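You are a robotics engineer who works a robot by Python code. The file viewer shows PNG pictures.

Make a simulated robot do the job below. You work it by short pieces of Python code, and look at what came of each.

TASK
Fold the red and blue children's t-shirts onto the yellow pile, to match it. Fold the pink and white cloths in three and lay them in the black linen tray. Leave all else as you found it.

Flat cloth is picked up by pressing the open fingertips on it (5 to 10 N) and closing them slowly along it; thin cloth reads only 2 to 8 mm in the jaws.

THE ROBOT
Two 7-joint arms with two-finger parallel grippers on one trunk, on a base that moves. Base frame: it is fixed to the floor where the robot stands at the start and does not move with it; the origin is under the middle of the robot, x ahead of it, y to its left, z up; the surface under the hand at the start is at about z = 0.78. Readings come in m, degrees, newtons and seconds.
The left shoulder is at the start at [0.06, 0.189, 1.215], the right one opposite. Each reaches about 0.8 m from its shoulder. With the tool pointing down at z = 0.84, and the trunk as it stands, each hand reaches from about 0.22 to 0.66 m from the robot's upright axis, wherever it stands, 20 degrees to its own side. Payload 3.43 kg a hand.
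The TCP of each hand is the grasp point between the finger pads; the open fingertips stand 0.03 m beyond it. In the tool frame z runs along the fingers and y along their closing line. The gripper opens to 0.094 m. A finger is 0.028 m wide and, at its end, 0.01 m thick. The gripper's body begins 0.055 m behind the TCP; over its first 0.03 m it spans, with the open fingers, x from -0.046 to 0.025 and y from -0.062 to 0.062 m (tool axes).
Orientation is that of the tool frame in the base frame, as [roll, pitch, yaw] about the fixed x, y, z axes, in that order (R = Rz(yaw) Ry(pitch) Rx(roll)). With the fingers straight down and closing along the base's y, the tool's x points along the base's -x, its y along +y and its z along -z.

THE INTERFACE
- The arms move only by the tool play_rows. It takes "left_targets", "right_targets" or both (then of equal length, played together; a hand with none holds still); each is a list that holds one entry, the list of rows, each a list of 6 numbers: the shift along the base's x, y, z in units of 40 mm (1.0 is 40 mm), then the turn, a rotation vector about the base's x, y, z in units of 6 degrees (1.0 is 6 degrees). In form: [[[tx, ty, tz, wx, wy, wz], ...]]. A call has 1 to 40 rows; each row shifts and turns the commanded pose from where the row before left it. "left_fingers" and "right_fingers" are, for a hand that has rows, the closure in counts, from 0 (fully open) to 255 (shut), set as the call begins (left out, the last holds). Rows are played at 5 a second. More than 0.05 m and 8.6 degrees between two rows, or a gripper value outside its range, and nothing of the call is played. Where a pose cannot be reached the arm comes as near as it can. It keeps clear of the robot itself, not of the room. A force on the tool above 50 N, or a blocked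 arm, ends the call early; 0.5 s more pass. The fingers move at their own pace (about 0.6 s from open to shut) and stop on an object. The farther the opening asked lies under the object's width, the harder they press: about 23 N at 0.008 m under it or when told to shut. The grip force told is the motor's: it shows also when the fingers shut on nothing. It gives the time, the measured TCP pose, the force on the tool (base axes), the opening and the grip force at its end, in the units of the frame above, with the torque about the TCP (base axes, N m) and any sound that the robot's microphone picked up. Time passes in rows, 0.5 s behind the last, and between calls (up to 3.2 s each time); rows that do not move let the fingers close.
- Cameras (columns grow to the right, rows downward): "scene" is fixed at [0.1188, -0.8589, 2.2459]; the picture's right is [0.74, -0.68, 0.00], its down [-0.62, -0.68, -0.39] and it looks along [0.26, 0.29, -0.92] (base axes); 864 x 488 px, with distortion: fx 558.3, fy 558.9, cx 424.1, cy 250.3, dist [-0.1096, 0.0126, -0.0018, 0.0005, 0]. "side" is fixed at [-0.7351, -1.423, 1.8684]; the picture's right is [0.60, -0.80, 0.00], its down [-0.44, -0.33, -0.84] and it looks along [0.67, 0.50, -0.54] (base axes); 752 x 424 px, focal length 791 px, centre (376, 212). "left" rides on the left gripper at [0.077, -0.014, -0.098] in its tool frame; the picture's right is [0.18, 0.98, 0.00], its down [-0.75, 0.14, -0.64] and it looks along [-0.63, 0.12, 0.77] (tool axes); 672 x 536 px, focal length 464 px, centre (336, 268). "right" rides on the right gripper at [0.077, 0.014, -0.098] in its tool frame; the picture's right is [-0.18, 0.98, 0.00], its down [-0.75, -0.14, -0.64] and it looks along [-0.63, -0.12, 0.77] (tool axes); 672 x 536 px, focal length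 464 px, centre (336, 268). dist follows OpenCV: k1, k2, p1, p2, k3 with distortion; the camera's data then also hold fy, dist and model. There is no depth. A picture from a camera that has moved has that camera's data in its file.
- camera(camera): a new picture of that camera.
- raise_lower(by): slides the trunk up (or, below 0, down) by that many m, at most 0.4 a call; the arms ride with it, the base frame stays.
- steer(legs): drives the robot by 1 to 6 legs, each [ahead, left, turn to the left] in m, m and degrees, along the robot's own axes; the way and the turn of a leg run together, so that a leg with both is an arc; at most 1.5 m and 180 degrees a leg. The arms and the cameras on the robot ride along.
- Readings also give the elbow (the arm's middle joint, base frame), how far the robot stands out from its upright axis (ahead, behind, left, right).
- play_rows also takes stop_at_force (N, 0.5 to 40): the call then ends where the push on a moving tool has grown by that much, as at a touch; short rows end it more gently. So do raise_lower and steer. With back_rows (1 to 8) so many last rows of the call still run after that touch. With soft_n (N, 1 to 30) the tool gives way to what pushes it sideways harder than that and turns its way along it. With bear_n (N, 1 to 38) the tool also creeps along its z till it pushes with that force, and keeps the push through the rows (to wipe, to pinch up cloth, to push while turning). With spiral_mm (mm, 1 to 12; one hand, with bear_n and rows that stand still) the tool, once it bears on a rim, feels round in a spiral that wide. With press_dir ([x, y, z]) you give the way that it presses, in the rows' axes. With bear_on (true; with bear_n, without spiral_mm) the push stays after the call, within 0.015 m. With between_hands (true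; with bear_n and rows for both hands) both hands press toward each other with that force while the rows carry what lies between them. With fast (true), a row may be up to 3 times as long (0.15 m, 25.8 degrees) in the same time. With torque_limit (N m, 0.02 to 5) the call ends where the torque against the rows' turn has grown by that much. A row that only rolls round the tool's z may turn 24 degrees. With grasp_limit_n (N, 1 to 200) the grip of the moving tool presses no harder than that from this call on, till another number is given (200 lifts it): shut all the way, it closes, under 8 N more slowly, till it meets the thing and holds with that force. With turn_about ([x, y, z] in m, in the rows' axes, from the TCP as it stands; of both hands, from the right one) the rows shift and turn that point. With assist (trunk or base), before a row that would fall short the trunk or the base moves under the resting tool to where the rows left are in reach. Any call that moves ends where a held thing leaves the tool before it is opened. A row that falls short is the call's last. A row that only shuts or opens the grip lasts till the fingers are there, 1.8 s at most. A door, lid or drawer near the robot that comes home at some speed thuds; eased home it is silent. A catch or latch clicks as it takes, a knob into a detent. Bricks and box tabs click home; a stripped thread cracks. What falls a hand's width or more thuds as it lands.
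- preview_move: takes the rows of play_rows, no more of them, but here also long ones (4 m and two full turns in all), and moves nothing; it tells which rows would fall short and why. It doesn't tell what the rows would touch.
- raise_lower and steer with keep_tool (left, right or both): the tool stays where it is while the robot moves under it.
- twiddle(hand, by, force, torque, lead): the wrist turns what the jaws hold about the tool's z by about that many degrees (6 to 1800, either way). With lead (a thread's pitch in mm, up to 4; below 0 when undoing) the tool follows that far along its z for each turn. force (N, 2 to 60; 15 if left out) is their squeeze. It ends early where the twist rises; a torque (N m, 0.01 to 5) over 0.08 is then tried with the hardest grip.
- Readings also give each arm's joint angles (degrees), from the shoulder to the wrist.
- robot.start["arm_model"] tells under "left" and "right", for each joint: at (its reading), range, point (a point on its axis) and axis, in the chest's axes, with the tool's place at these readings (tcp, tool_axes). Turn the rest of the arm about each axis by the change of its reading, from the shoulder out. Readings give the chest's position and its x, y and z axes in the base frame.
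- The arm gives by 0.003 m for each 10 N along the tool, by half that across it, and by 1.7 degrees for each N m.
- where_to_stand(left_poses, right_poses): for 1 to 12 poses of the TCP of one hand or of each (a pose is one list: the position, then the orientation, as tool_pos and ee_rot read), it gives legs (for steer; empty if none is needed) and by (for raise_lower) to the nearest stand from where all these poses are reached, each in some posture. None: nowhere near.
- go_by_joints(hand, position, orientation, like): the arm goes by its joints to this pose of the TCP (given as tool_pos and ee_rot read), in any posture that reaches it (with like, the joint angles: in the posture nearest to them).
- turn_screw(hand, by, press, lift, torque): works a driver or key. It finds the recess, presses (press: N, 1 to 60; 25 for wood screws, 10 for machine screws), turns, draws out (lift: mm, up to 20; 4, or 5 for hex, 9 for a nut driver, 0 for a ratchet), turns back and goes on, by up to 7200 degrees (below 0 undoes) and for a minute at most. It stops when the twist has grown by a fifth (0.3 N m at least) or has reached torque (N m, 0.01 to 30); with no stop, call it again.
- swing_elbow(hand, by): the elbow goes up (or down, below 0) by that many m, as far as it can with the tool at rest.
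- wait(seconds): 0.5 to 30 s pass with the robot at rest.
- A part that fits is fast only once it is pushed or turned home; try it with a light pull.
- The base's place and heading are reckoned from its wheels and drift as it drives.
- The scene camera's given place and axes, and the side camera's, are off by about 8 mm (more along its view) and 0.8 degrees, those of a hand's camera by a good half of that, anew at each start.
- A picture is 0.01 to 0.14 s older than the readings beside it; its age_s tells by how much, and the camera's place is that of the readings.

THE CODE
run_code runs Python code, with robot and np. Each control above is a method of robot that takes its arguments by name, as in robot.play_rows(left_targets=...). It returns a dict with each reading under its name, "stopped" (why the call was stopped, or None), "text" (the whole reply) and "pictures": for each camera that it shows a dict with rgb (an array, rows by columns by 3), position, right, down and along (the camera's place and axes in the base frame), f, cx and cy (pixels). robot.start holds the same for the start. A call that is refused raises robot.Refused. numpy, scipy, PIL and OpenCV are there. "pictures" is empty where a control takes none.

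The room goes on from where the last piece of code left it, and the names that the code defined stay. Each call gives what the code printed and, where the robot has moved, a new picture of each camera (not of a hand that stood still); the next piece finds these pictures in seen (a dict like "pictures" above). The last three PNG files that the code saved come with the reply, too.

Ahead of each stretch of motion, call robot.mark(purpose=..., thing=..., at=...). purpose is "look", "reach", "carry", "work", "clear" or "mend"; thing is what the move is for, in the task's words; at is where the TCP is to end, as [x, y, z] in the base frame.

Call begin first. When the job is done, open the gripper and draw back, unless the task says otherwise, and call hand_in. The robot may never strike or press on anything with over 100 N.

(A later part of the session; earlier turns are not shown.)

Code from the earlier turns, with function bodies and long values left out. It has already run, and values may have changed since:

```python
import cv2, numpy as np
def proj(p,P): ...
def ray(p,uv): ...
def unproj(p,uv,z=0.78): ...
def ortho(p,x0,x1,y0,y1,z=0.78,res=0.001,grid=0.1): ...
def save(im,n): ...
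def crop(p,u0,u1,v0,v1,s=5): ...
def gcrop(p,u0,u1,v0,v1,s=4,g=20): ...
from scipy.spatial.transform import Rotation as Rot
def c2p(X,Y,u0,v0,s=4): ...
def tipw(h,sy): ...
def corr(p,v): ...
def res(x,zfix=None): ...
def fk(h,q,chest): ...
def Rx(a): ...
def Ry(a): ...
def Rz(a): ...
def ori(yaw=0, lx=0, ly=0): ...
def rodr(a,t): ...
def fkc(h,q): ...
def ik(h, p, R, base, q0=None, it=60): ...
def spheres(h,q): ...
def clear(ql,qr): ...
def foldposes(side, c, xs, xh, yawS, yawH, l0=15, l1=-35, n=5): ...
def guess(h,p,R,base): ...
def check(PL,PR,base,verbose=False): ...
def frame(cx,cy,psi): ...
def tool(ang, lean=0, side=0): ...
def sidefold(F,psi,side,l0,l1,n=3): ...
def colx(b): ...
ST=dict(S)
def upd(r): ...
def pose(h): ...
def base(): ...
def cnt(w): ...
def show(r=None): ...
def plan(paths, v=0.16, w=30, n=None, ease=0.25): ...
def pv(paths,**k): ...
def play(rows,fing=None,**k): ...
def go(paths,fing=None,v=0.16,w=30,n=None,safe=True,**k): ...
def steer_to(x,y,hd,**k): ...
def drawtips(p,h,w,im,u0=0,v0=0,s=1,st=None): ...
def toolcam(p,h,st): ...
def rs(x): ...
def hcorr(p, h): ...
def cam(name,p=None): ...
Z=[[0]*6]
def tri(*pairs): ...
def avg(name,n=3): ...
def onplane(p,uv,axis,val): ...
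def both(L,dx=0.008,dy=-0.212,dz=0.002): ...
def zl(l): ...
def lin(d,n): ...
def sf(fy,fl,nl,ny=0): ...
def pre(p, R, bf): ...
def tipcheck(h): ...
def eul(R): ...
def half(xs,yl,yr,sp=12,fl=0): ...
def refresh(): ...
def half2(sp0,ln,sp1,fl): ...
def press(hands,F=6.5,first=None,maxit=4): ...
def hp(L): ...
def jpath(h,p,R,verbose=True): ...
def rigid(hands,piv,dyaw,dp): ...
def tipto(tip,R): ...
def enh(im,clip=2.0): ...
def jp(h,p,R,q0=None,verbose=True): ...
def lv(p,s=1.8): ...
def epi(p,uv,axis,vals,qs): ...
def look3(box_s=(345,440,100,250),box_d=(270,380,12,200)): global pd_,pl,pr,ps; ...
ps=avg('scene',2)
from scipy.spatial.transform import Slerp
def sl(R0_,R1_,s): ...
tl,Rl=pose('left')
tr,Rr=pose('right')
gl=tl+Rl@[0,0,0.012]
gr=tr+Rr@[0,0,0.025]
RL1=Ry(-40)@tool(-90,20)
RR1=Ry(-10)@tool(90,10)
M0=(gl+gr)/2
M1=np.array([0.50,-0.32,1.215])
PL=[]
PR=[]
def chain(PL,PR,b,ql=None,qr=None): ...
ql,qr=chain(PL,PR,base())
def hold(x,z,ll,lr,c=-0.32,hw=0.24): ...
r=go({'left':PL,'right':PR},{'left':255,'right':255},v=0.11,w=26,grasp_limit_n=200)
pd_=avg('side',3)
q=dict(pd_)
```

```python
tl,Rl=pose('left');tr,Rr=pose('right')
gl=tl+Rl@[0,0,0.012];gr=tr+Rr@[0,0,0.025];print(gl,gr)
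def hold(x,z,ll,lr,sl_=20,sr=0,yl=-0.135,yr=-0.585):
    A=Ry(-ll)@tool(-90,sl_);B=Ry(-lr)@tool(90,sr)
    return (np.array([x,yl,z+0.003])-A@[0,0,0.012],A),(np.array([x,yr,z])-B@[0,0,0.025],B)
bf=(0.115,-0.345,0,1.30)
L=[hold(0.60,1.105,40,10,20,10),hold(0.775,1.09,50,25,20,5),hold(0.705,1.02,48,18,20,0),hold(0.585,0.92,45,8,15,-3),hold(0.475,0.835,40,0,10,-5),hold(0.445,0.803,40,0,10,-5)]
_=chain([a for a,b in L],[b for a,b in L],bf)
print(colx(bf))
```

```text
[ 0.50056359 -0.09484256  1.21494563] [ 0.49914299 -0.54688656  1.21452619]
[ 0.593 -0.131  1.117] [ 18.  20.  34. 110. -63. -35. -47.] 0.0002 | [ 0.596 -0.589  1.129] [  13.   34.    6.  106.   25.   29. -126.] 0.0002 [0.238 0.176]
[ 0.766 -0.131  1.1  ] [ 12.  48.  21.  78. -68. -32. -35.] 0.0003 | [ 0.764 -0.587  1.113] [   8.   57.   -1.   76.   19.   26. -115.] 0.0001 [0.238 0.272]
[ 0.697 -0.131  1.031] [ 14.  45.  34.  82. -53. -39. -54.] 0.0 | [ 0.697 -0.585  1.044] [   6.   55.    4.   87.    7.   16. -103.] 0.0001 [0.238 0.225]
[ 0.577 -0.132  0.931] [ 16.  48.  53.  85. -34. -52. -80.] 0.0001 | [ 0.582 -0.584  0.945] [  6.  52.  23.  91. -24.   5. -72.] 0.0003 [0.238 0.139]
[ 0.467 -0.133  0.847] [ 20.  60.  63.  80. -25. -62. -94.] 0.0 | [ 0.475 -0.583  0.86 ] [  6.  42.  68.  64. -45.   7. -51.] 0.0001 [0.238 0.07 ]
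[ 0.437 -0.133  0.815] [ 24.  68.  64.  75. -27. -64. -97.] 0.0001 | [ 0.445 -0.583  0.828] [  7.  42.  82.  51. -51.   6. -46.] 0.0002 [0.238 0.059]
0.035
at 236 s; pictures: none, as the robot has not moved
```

```python
robot.mark(purpose='carry',thing='blue t-shirt',at=[0.445,-0.583,0.828])
r=steer_to(0.115,-0.345,0);r=upd(robot.raise_lower(by=-0.10));show(r)
tl,Rl=pose('left');tr,Rr=pose('right')
gl=tl+Rl@[0,0,0.012];gr=tr+Rr@[0,0,0.025];print(gl,gr,np.linalg.norm(gl-gr))
a,b=hold(0.775,1.092,50,25,20,5,-0.136,-0.585)
r=go({'left':[a],'right':[b]},v=0.09);show(r)
look3((400,560,90,290),(290,480,0,230))
```

```text
left [0.5923, -0.1336, 1.1237] [138.3, 15.0, 76.8] F [-0.2, -1.9, -0.3] w 0.0087 17.9 q [17.4, 18.9, 35.6, 110.4, -61.7, -34.9, -48.8]
right [0.5909, -0.5927, 1.1393] [-169.7, 9.4, -88.4] F [-0.2, 2.2, -0.2] w 0.0025 22.9 q [13.9, 32.4, 6.5, 107.6, 25.5, 28.3, -126.8]
base (0.1162, -0.3423, -0.0, 1.3096) t 239.7
[ 0.59954232 -0.13768053  1.11504563] [ 0.59525614 -0.58855941  1.11503316] 0.45089924562576467
left [0.7667, -0.1325, 1.1018] [128.4, 12.7, 74.5] F [-0.4, -1.7, 0.3] w 0.0087 18.2 q [11.9, 47.1, 23.2, 77.7, -65.6, -31.9, -36.7]
right [0.7663, -0.5862, 1.1139] [-155.1, 4.4, -87.7] F [-0.7, 2.5, -0.2] w 0.0024 23.0 q [8.1, 55.9, 0.9, 75.4, 19.9, 25.1, -115.8]
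base (0.1162, -0.3423, -0.0, 1.3095) t 243.5
at 245 s; pictures: scene, right, left, side, a.png
```

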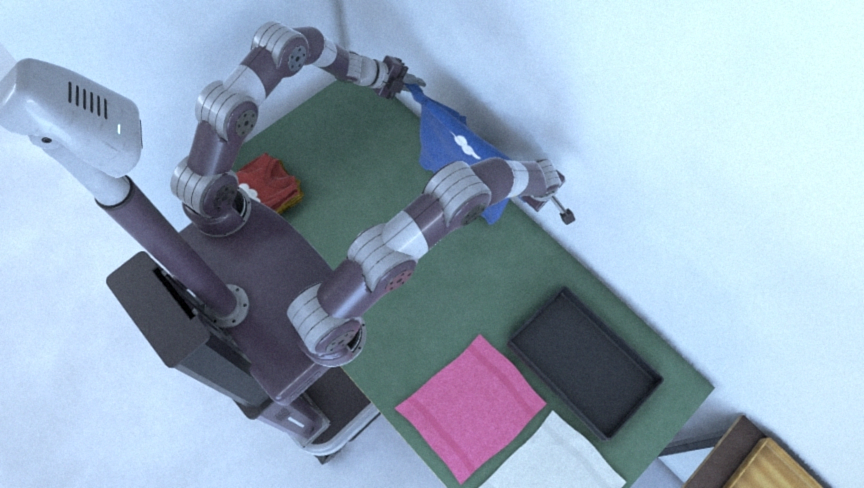

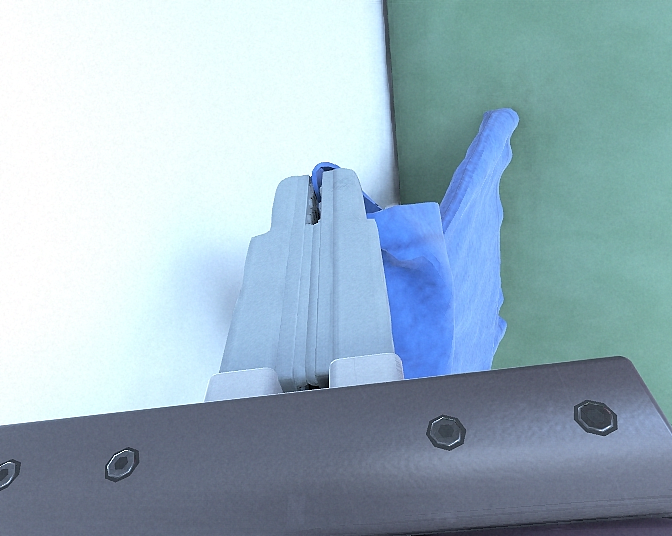

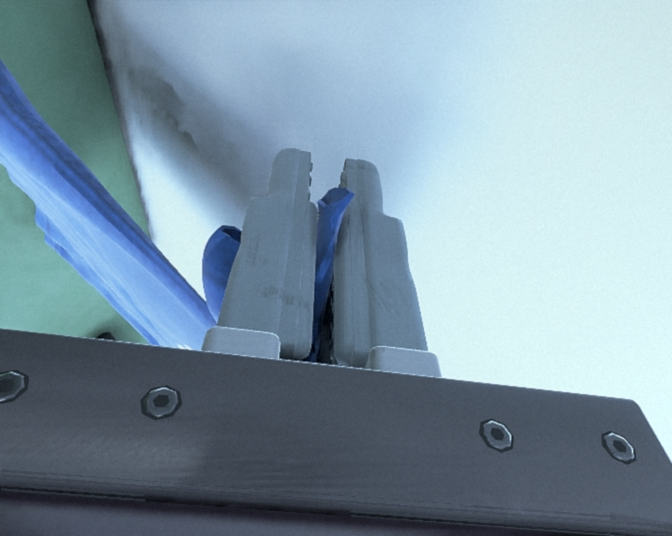

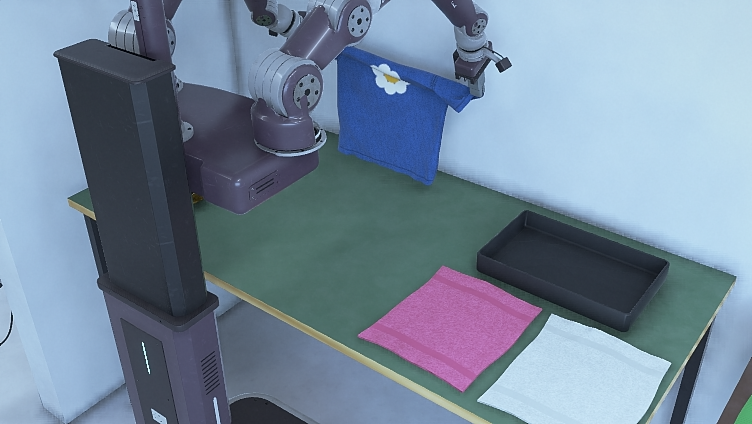

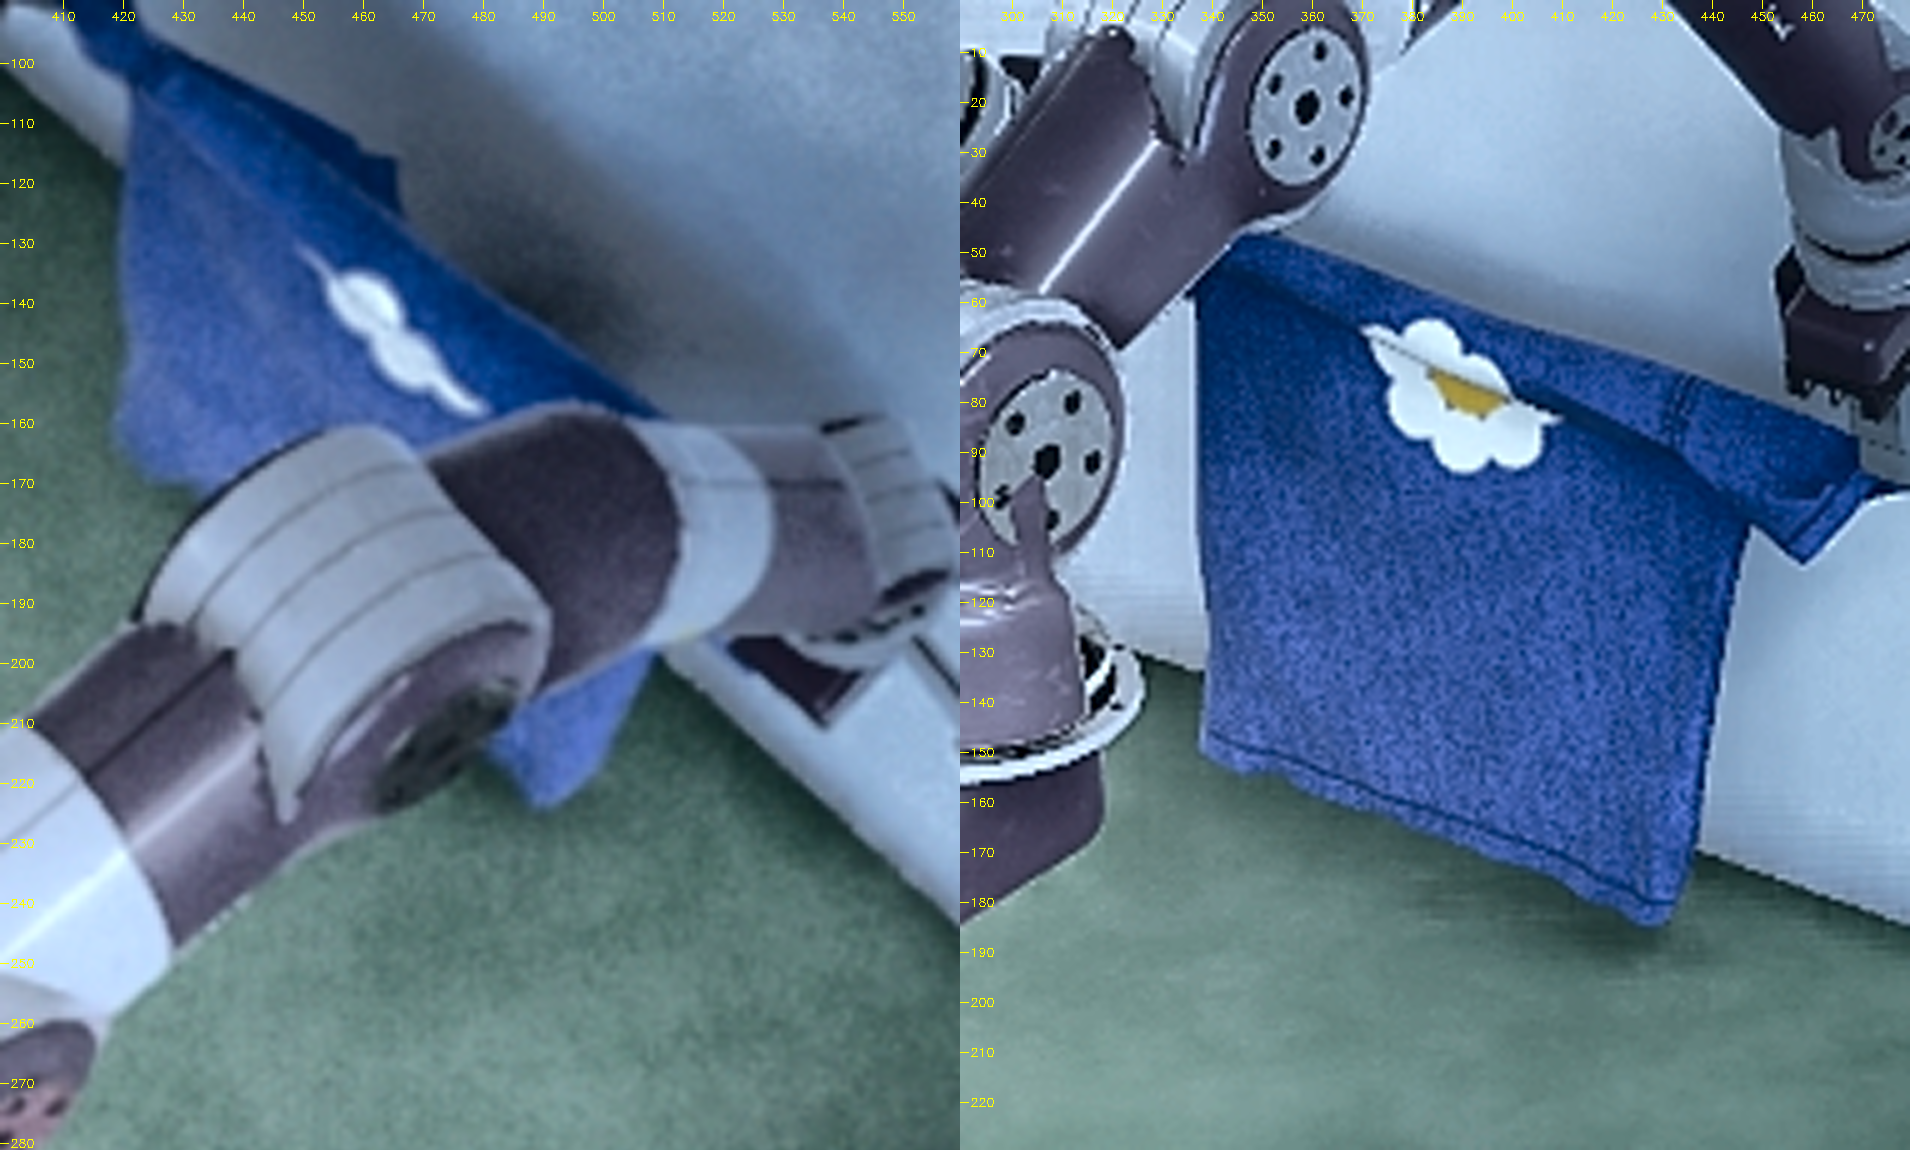

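```python
L=[hold(0.74,1.062,49,20,20,3,-0.136,-0.585),hold(0.69,1.022,48,14,20,0,-0.136,-0.585),hold(0.58,0.925,45,2,15,-3,-0.136,-0.585),hold(0.475,0.842,40,-8,10,-5,-0.136,-0.585),hold(0.445,0.812,38,-10,10,-5,-0.136,-0.585)]
r=go({'left':[a for a,b in L],'right':[b for a,b in L]},v=0.11);show(r)
def top(box=(0.2,0.86,-0.68,0.02),res=0.0008,z=0.785,n=3,name='a.png'):
    global ps,pd_
    ps=avg('scene',n);pd_=avg('side',n)
    save(np.hstack([enh(ortho(ps,*box,z,res,0.05)),enh(ortho(pd_,*box,z,res,0.05))]),name)
top()
```

```text
left [0.4378, -0.1332, 0.8258] [141.5, 7.7, 83.8] F [0.1, -1.2, 0.2] w 0.0087 18.0 q [22.6, 66.5, 63.6, 78.1, -26.0, -63.5, -96.9]
right [0.4486, -0.5835, 0.8363] [170.3, -4.9, -89.3] F [0.2, 1.5, 0.4] w 0.0024 23.3 q [6.2, 63.6, 37.7, 82.4, -49.0, 7.9, -47.3]
base (0.1162, -0.3423, -0.0, 1.3052) t 250.5
at 251 s; pictures: scene, right, left, side, a.png
```

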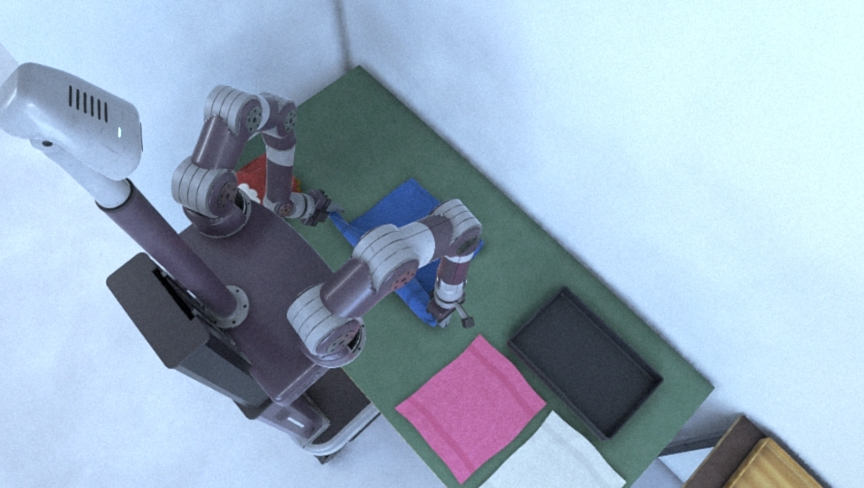

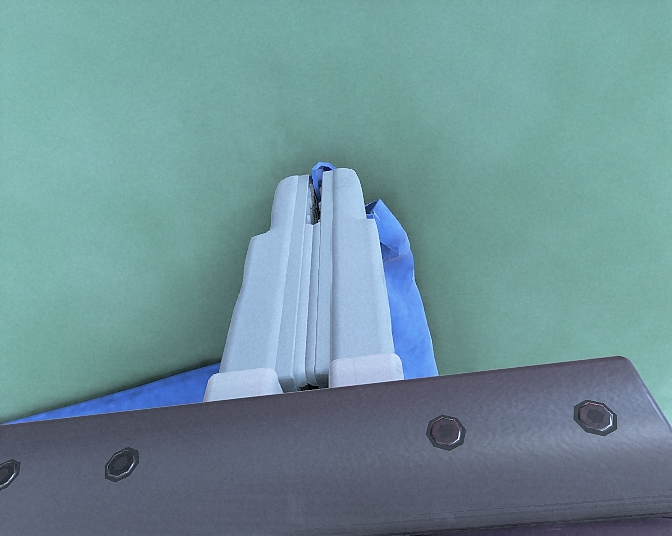

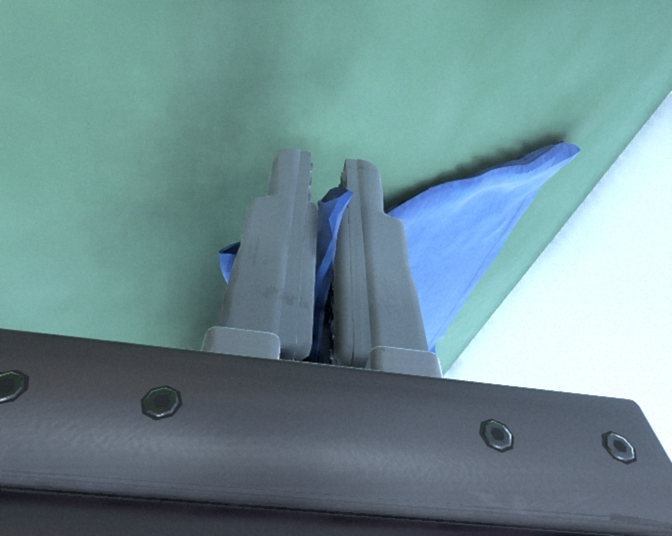

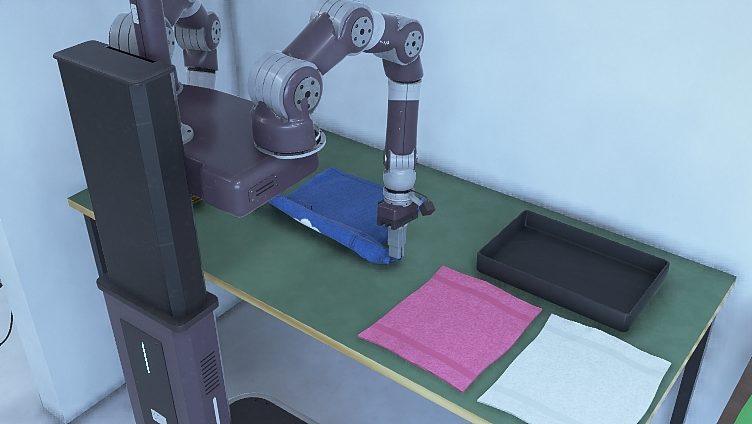

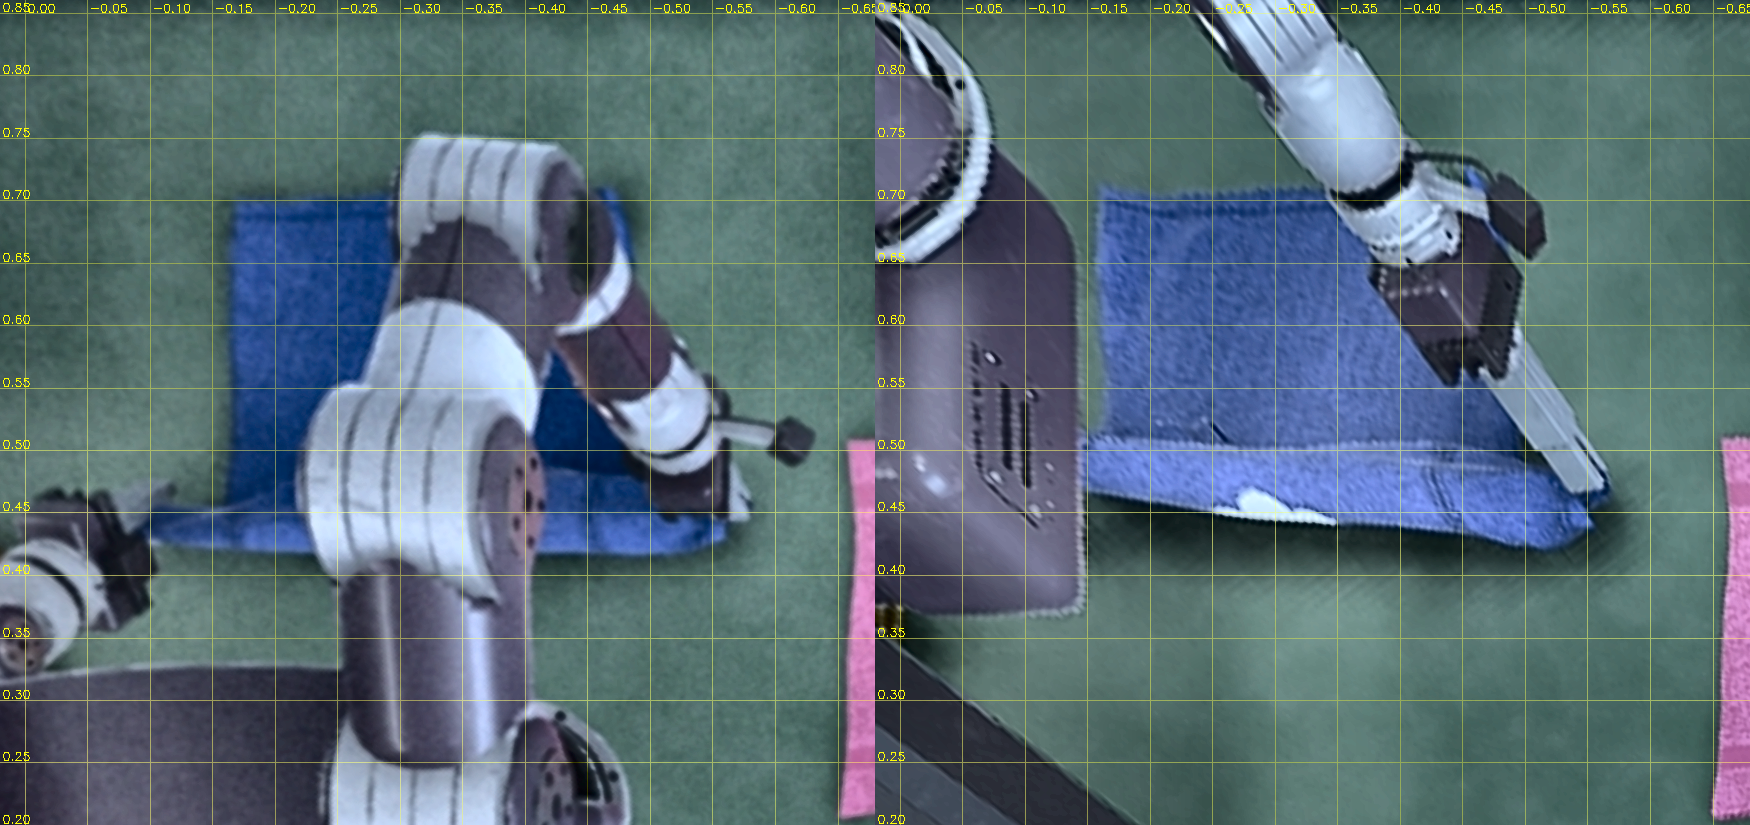

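```python
robot.mark(purpose='clear',thing='blue t-shirt',at=[0.45,-0.6,0.89])
tl,Rl=pose('left');tr,Rr=pose('right')
r=play({'left':Z*2,'right':Z*2},{'left':cnt(0.034),'right':cnt(0.026)})
r=go({'left':[(tl+[-0.004,0.02,0.012],Rl),(tl+[-0.008,0.028,0.07],Rl)],'right':[(tr+[0,-0.02,0.008],Rr),(tr+[0,-0.028,0.06],Rr)]},v=0.09);show(r)
top()
```

```text
left [0.4297, -0.1058, 0.8962] [141.5, 7.8, 83.8] F [0.0, -0.3, 0.4] w 0.0338 0.1 q [33.4, 49.5, 65.3, 93.4, -33.3, -60.8, -101.7]
right [0.4485, -0.6113, 0.8971] [170.3, -4.9, -89.3] F [0.1, 0.0, 0.4] w 0.0264 0.0 q [11.3, 54.1, 33.3, 94.9, -48.0, 9.1, -53.5]
base (0.1162, -0.3423, -0.0, 1.3052) t 253.9
at 254 s; pictures: scene, right, left, side, a.png
```

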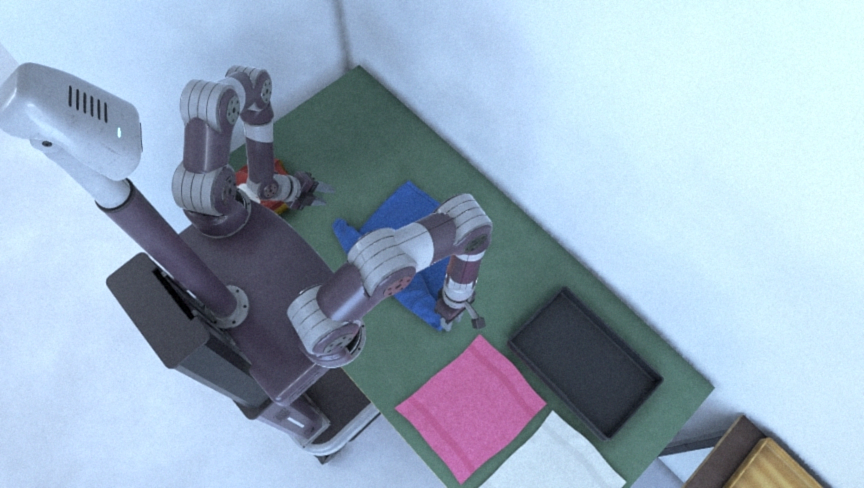

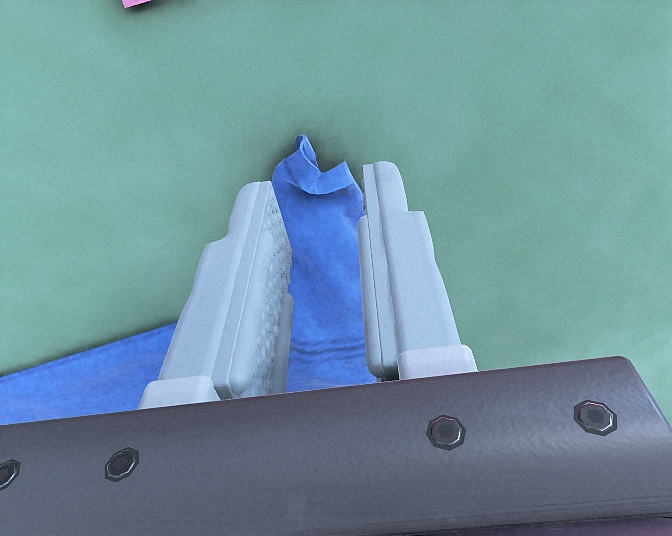

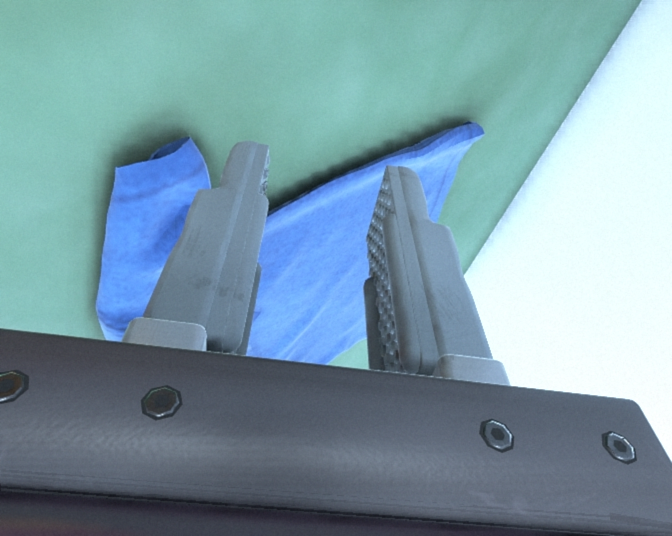

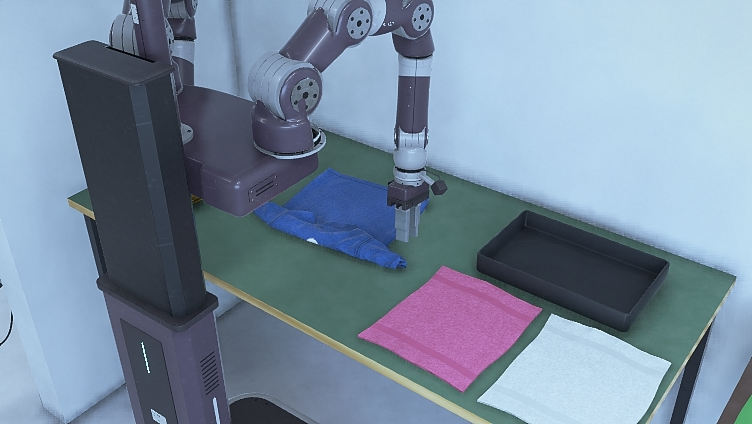

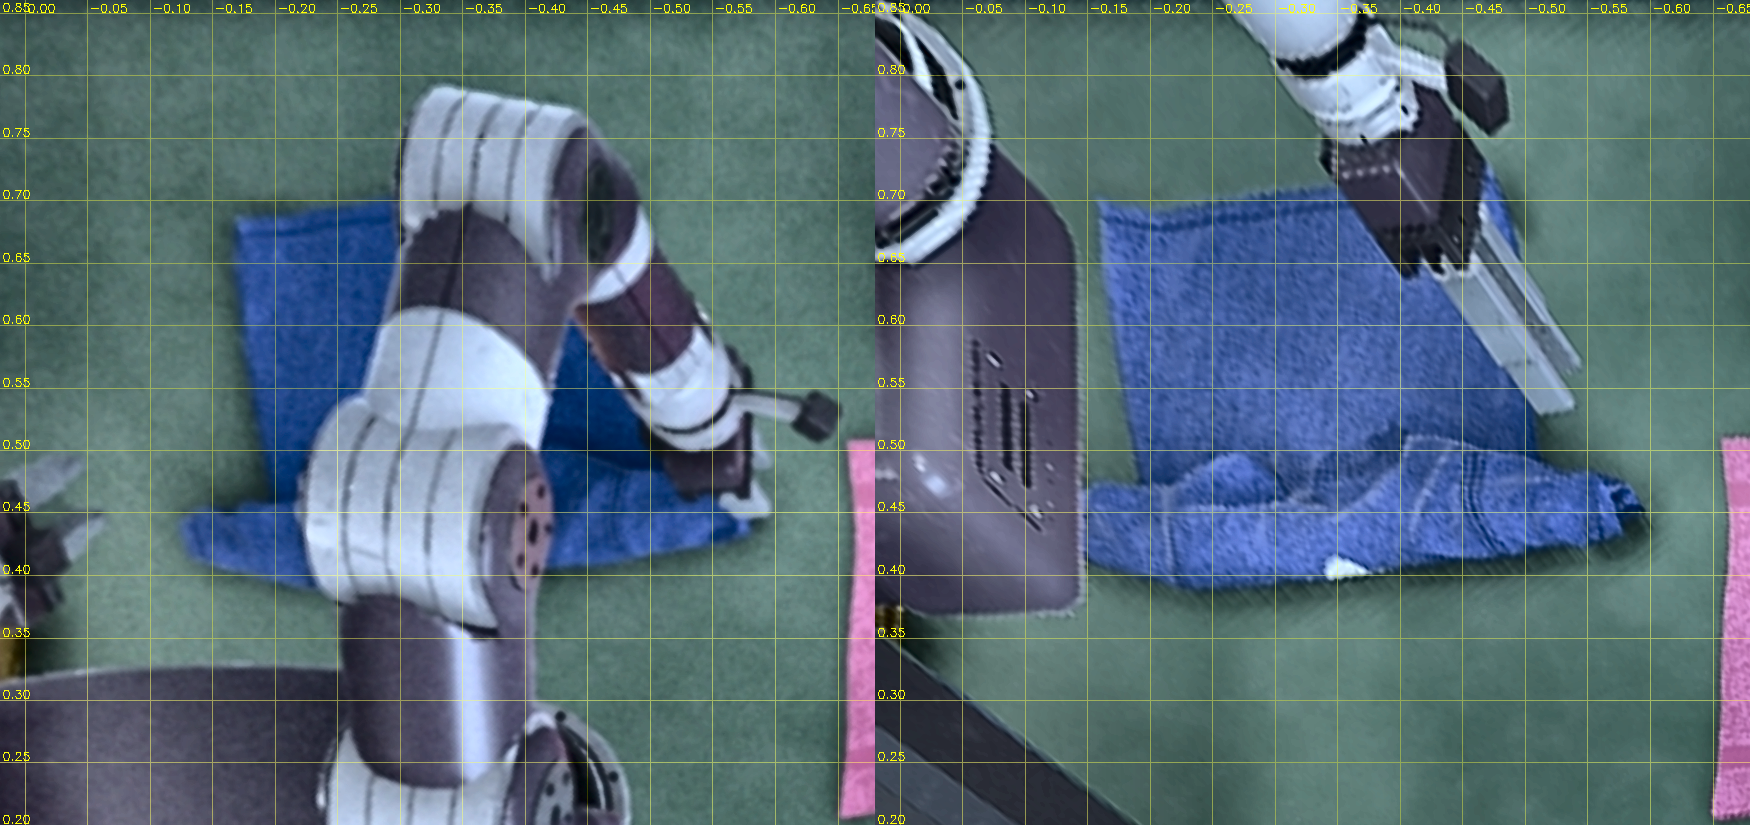

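```python
q1=jp('left',(0.51,-0.20,0.93),tool(-90,0),[0,55,15,100,0,12,-90])
q2=jp('right',(0.51,-0.50,0.93),tool(90,0),[0,55,15,100,0,12,-90])
pv({'left':[((0.51,-0.20,0.93),tool(-90,0))],'right':[((0.51,-0.50,0.93),tool(90,0))]})
for x in(0.52,0.45,0.38,0.32):
  for bz in(1.305,1.2,1.14):
    b=list(base());b[3]=bz
    a,e=ik('left',(x,-0.26,0.825),tool(-90,0),b,q1);c,e2=ik('right',(x,-0.43,0.825),tool(90,0),b,q2);print(x,bz,np.round(a),round(e,4),np.round(c),round(e2,4),np.round(clear(a,c),3))
```

```text
[ -8.  56.  19. 103.   2.   2. -84.] 0.0003
[ 0.446 -0.11   0.874] [0.376 0.002 0.962] [0.238 0.022]
[ 0.46  -0.104  0.861] [0.406 0.004 0.963] [0.238 0.052]
[ 0.475 -0.105  0.856] [ 0.435 -0.001  0.968] [0.238 0.087]
[ 0.49  -0.114  0.859] [ 0.461 -0.015  0.979] [0.238 0.123]
[ 0.502 -0.133  0.868] [ 0.484 -0.038  0.993] [0.238 0.157]
[ 0.51  -0.162  0.882] [ 0.501 -0.07   1.01 ] [0.238 0.168]
[ 0.51 -0.2   0.9 ] [ 0.51 -0.11  1.03] [0.238 0.168]
[ -5.  56.  19. 104.   2.   2. -86.] 0.0001
[ 0.443 -0.612  0.869] [ 0.465 -0.691  1.005] [0.238 0.022]
[ 0.455 -0.594  0.874] [ 0.474 -0.675  1.008] [0.238 0.022]
[ 0.467 -0.575  0.879] [ 0.483 -0.658  1.012] [0.238 0.022]
[ 0.478 -0.556  0.884] [ 0.491 -0.641  1.016] [0.238 0.022]
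[ 0.489 -0.537  0.889] [ 0.498 -0.624  1.02 ] [0.238 0.022]
[ 0.5   -0.518  0.894] [ 0.504 -0.607  1.025] [0.238 0.022]
[ 0.51 -0.5   0.9 ] [ 0.51 -0.59  1.03] [0.238 0.022]
preview 9 every row is in reach
0.52 1.305 [-17.  78.  15.  84.   1.   3. -74.] 0.0003 [-16.  78.  14.  85.   3.   3. -77.] 0.0003 [0.066 0.212]
0.52 1.2 [-17.  58.  16. 100.   0.   6. -73.] 0.0002 [-16.  58.  16. 100.   1.   6. -75.] 0.0003 [0.07  0.206]
0.52 1.14 [-17.  48.  14. 106.   0.  11. -73.] 0.0001 [-16.  48.  14. 107.   0.  11. -74.] 0.0001 [0.07  0.191]
0.45 1.305 [-21.  72.  24.  93.   0.  -9. -69.] 0.0001 [-20.  72.  25.  93.  -0. -10. -70.] 0.0001 [0.038 0.158]
0.45 1.2 [-21.  52.  24. 109.   1.  -6. -69.] 0.0002 [-20.  52.  25. 109.  -0.  -6. -70.] 0.0002 [0.046 0.143]
0.45 1.14 [-21.  42.  21. 118.   7.  -0. -76.] 0.0002 [-20.  40.  24. 116.   7.  -0. -77.] 0.0003 [0.059 0.122]
0.38 1.305 [-28.  70.  31. 100.  -0. -21. -62.] 0.0002 [-26.  70.  32. 100.  -0. -22. -64.] 0.0003 [-0.007  0.097]
0.38 1.2 [-28.  49.  31. 118.   0. -18. -62.] 0.0001 [-26.  49.  32. 118.  -0. -19. -64.] 0.0001 [0.007 0.079]
0.38 1.14 [-28.  37.  29. 127.   0. -12. -63.] 0.0002 [-26.  37.  29. 127.  -0. -13. -64.] 0.0001 [0.024 0.054]
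0.32 1.305 [-36.  70.  37. 104.  -0. -31. -54.] 0.0 [-35.  71.  37. 104.  -0. -32. -55.] 0.0001 [-0.076  0.045]
0.32 1.2 [-36.  49.  37. 123.  -0. -29. -54.] 0.0 [-35.  49.  37. 124.  -0. -29. -55.] 0.0 [-0.063  0.019]
0.32 1.14 [-36.  36.  34. 133.  -0. -23. -54.] 0.0 [-35.  35.  35. 134.  -0. -24. -55.] 0.0 [-0.032  0.002]
at 254 s; pictures: scene, side
```

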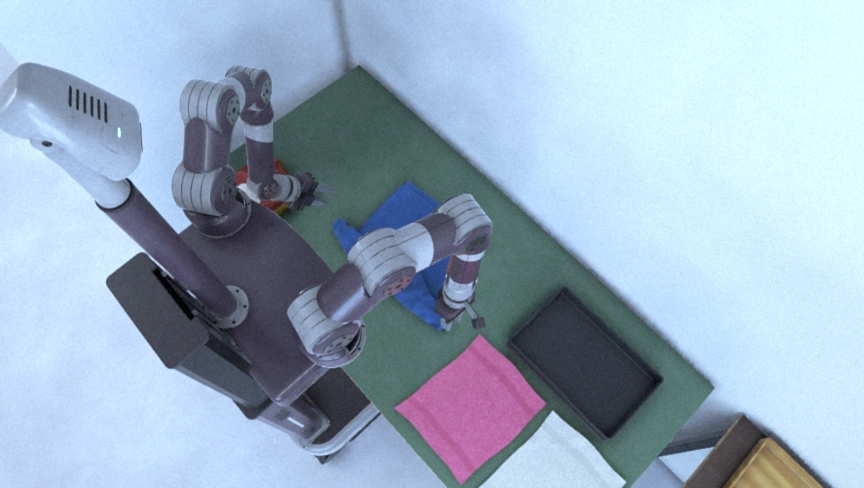

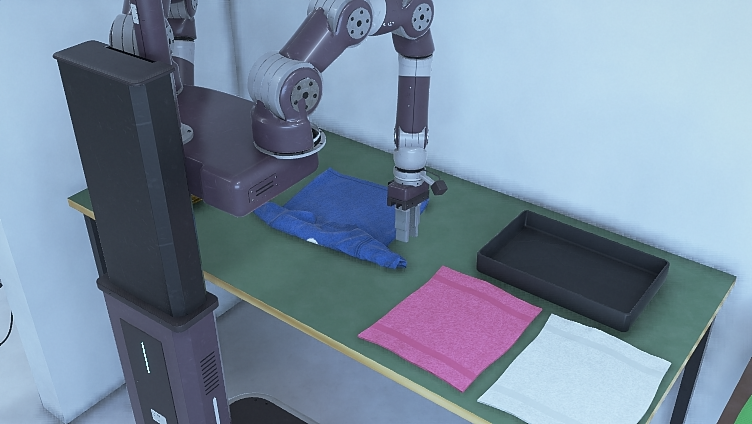

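```python
def jway(h,q1,n=4,b=None,lift=0.0):
    b=b or base();qs=np.array(ST[h+'_joint angles']);out=[];p0,R0_=pose(h)
    t,Rt,_,_=fkc(h,qs);off=p0-(Rz(b[2])@t+[b[0],b[1],b[3]])
    for s in np.linspace(0,1,n+1)[1:]:
        t,Rt,_,_=fkc(h,qs+(q1-qs)*s);out.append((Rz(b[2])@t+[b[0],b[1],b[3]]+off*(1-s)+[0,0,lift*np.sin(np.pi*s)],Rz(b[2])@Rt))
    return out
bf=(0.0,-0.345,0,1.22)
pL=pre((0.49,-0.20,0.935),tool(-90,0),bf);pR=pre((0.49,-0.50,0.935),tool(90,0),bf)
q1=jp('left',*pL,[0,55,15,100,0,12,-90],False);q2=jp('right',*pR,[0,55,15,100,0,12,-90],False)
robot.mark(purpose='reach',thing='blue t-shirt',at=[0.49,-0.20,0.935])
r=go({'left':jway('left',q1),'right':jway('right',q2)},{'left':cnt(0.08),'right':cnt(0.08)},v=0.17,w=35);show(r)
r=steer_to(0.0,-0.345,0);r=upd(robot.raise_lower(by=1.22-base()[3]));show(r)
top()
```

```text
[ -6.  53.   7.  93.  -0.  27. -84.] 0.0
[ -4.  53.   8.  93.   0.  27. -86.] 0.0
left [0.6069, -0.1976, 1.02] [179.9, 0.0, 89.7] F [0.1, -0.5, 0.3] w 0.0798 0.0 q [-5.7, 57.5, -3.5, 100.6, -0.1, 25.2, -84.5]
right [0.6062, -0.4965, 1.0196] [179.7, -0.1, -90.1] F [-0.2, 0.1, -0.1] w 0.0803 0.0 q [-4.9, 52.5, 6.9, 94.5, -0.3, 26.3, -84.8]
base (0.1162, -0.3423, -0.0, 1.3052) t 256.6
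left [0.4876, -0.201, 0.935] [179.9, 0.0, 89.5] F [0.0, -0.4, 0.1] w 0.0798 0.1 q [-5.7, 57.4, -3.2, 100.5, 0.0, 25.0, -84.6]
right [0.4861, -0.5003, 0.935] [179.8, -0.1, -90.2] F [-0.2, 0.2, 0.0] w 0.0803 0.0 q [-4.9, 52.6, 6.5, 94.8, -0.2, 26.2, -84.9]
base (-0.0046, -0.3449, -0.0, 1.2204) t 260.1
at 260 s; pictures: scene, right, left, side, a.png
```

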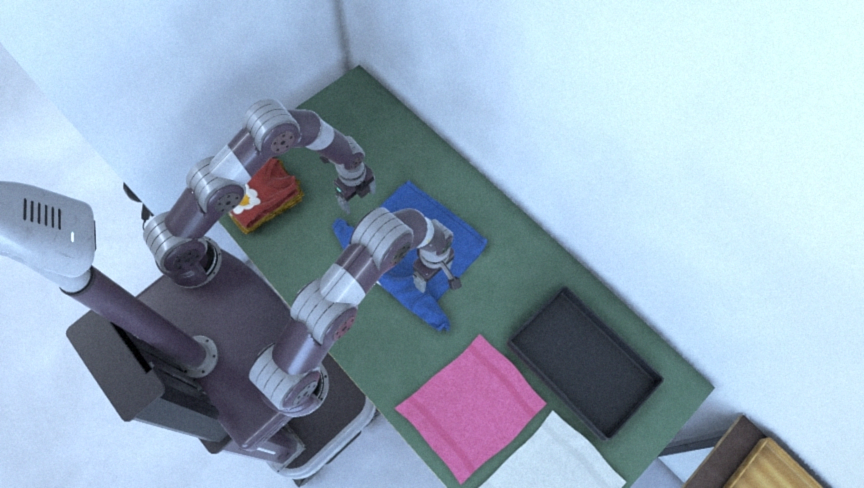

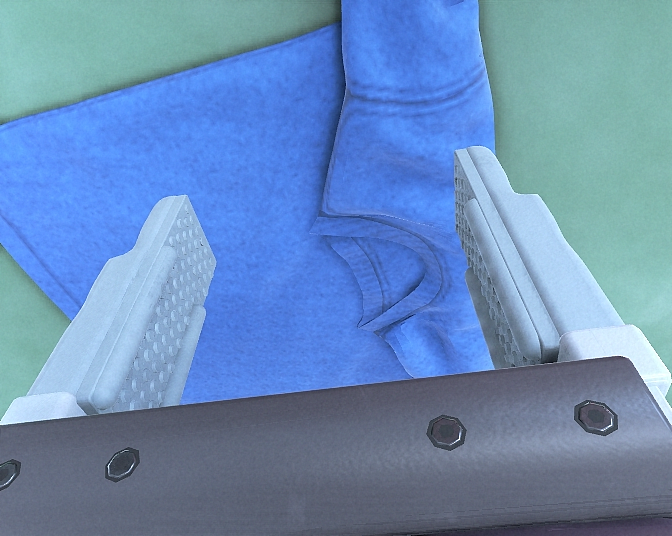

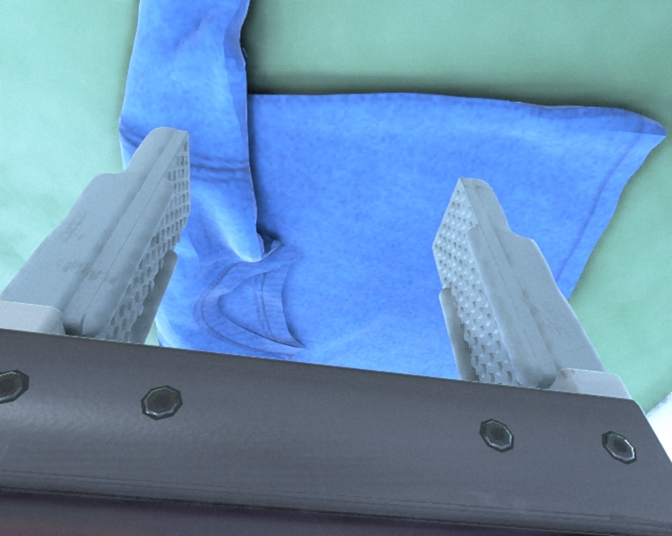

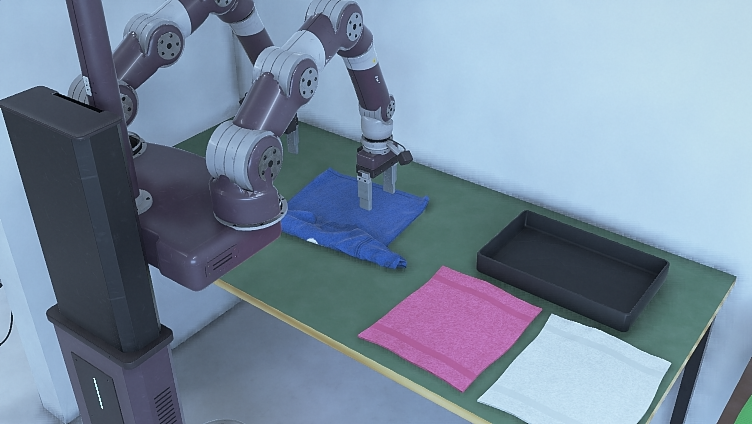

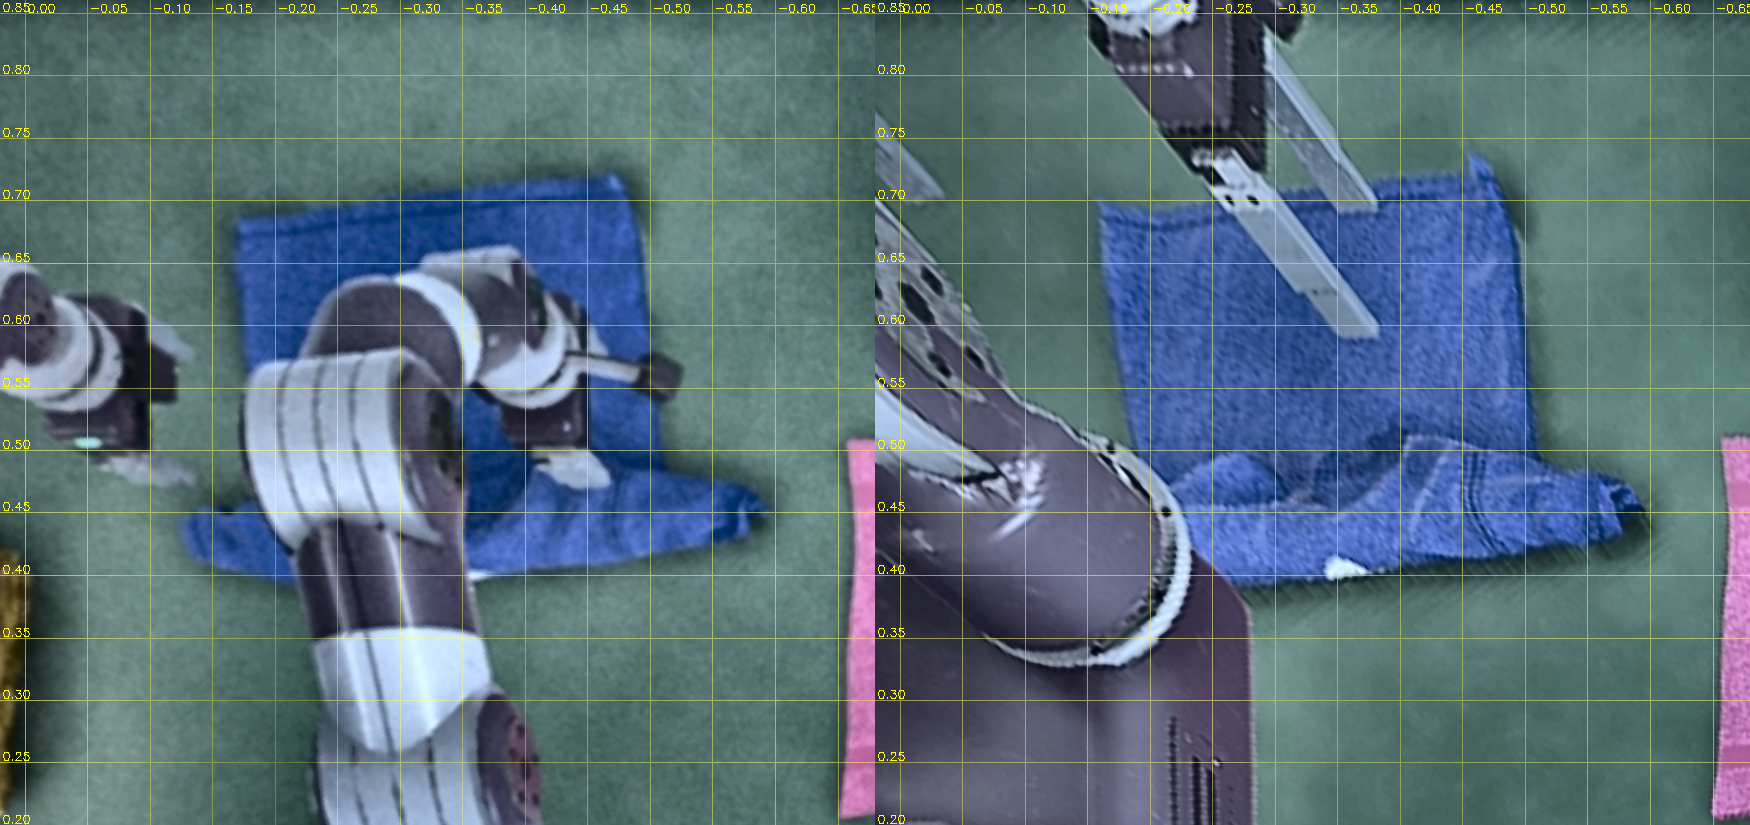

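```python
pl=avg('left',2);pr=avg('right',2)
save(np.hstack([enh(ortho(p,0.36,0.56,-0.56,-0.12,0.795,0.0005,0.02),3) for p in (pl,)]),'a.png')
save(np.hstack([enh(ortho(p,0.36,0.56,-0.56,-0.12,0.795,0.0005,0.02),3) for p in (pr,)]),'b.png')
q=dict(pl);q['rgb']=enh(pl['rgb'],4.0);A=gcrop(q,140,340,140,360,4)
q=dict(pr);q['rgb']=enh(pr['rgb'],4.0);B=gcrop(q,290,490,170,390,4)
save(np.hstack([A,B]),'c.png')
```

```text
at 260 s; pictures: a.png, b.png, c.png
```

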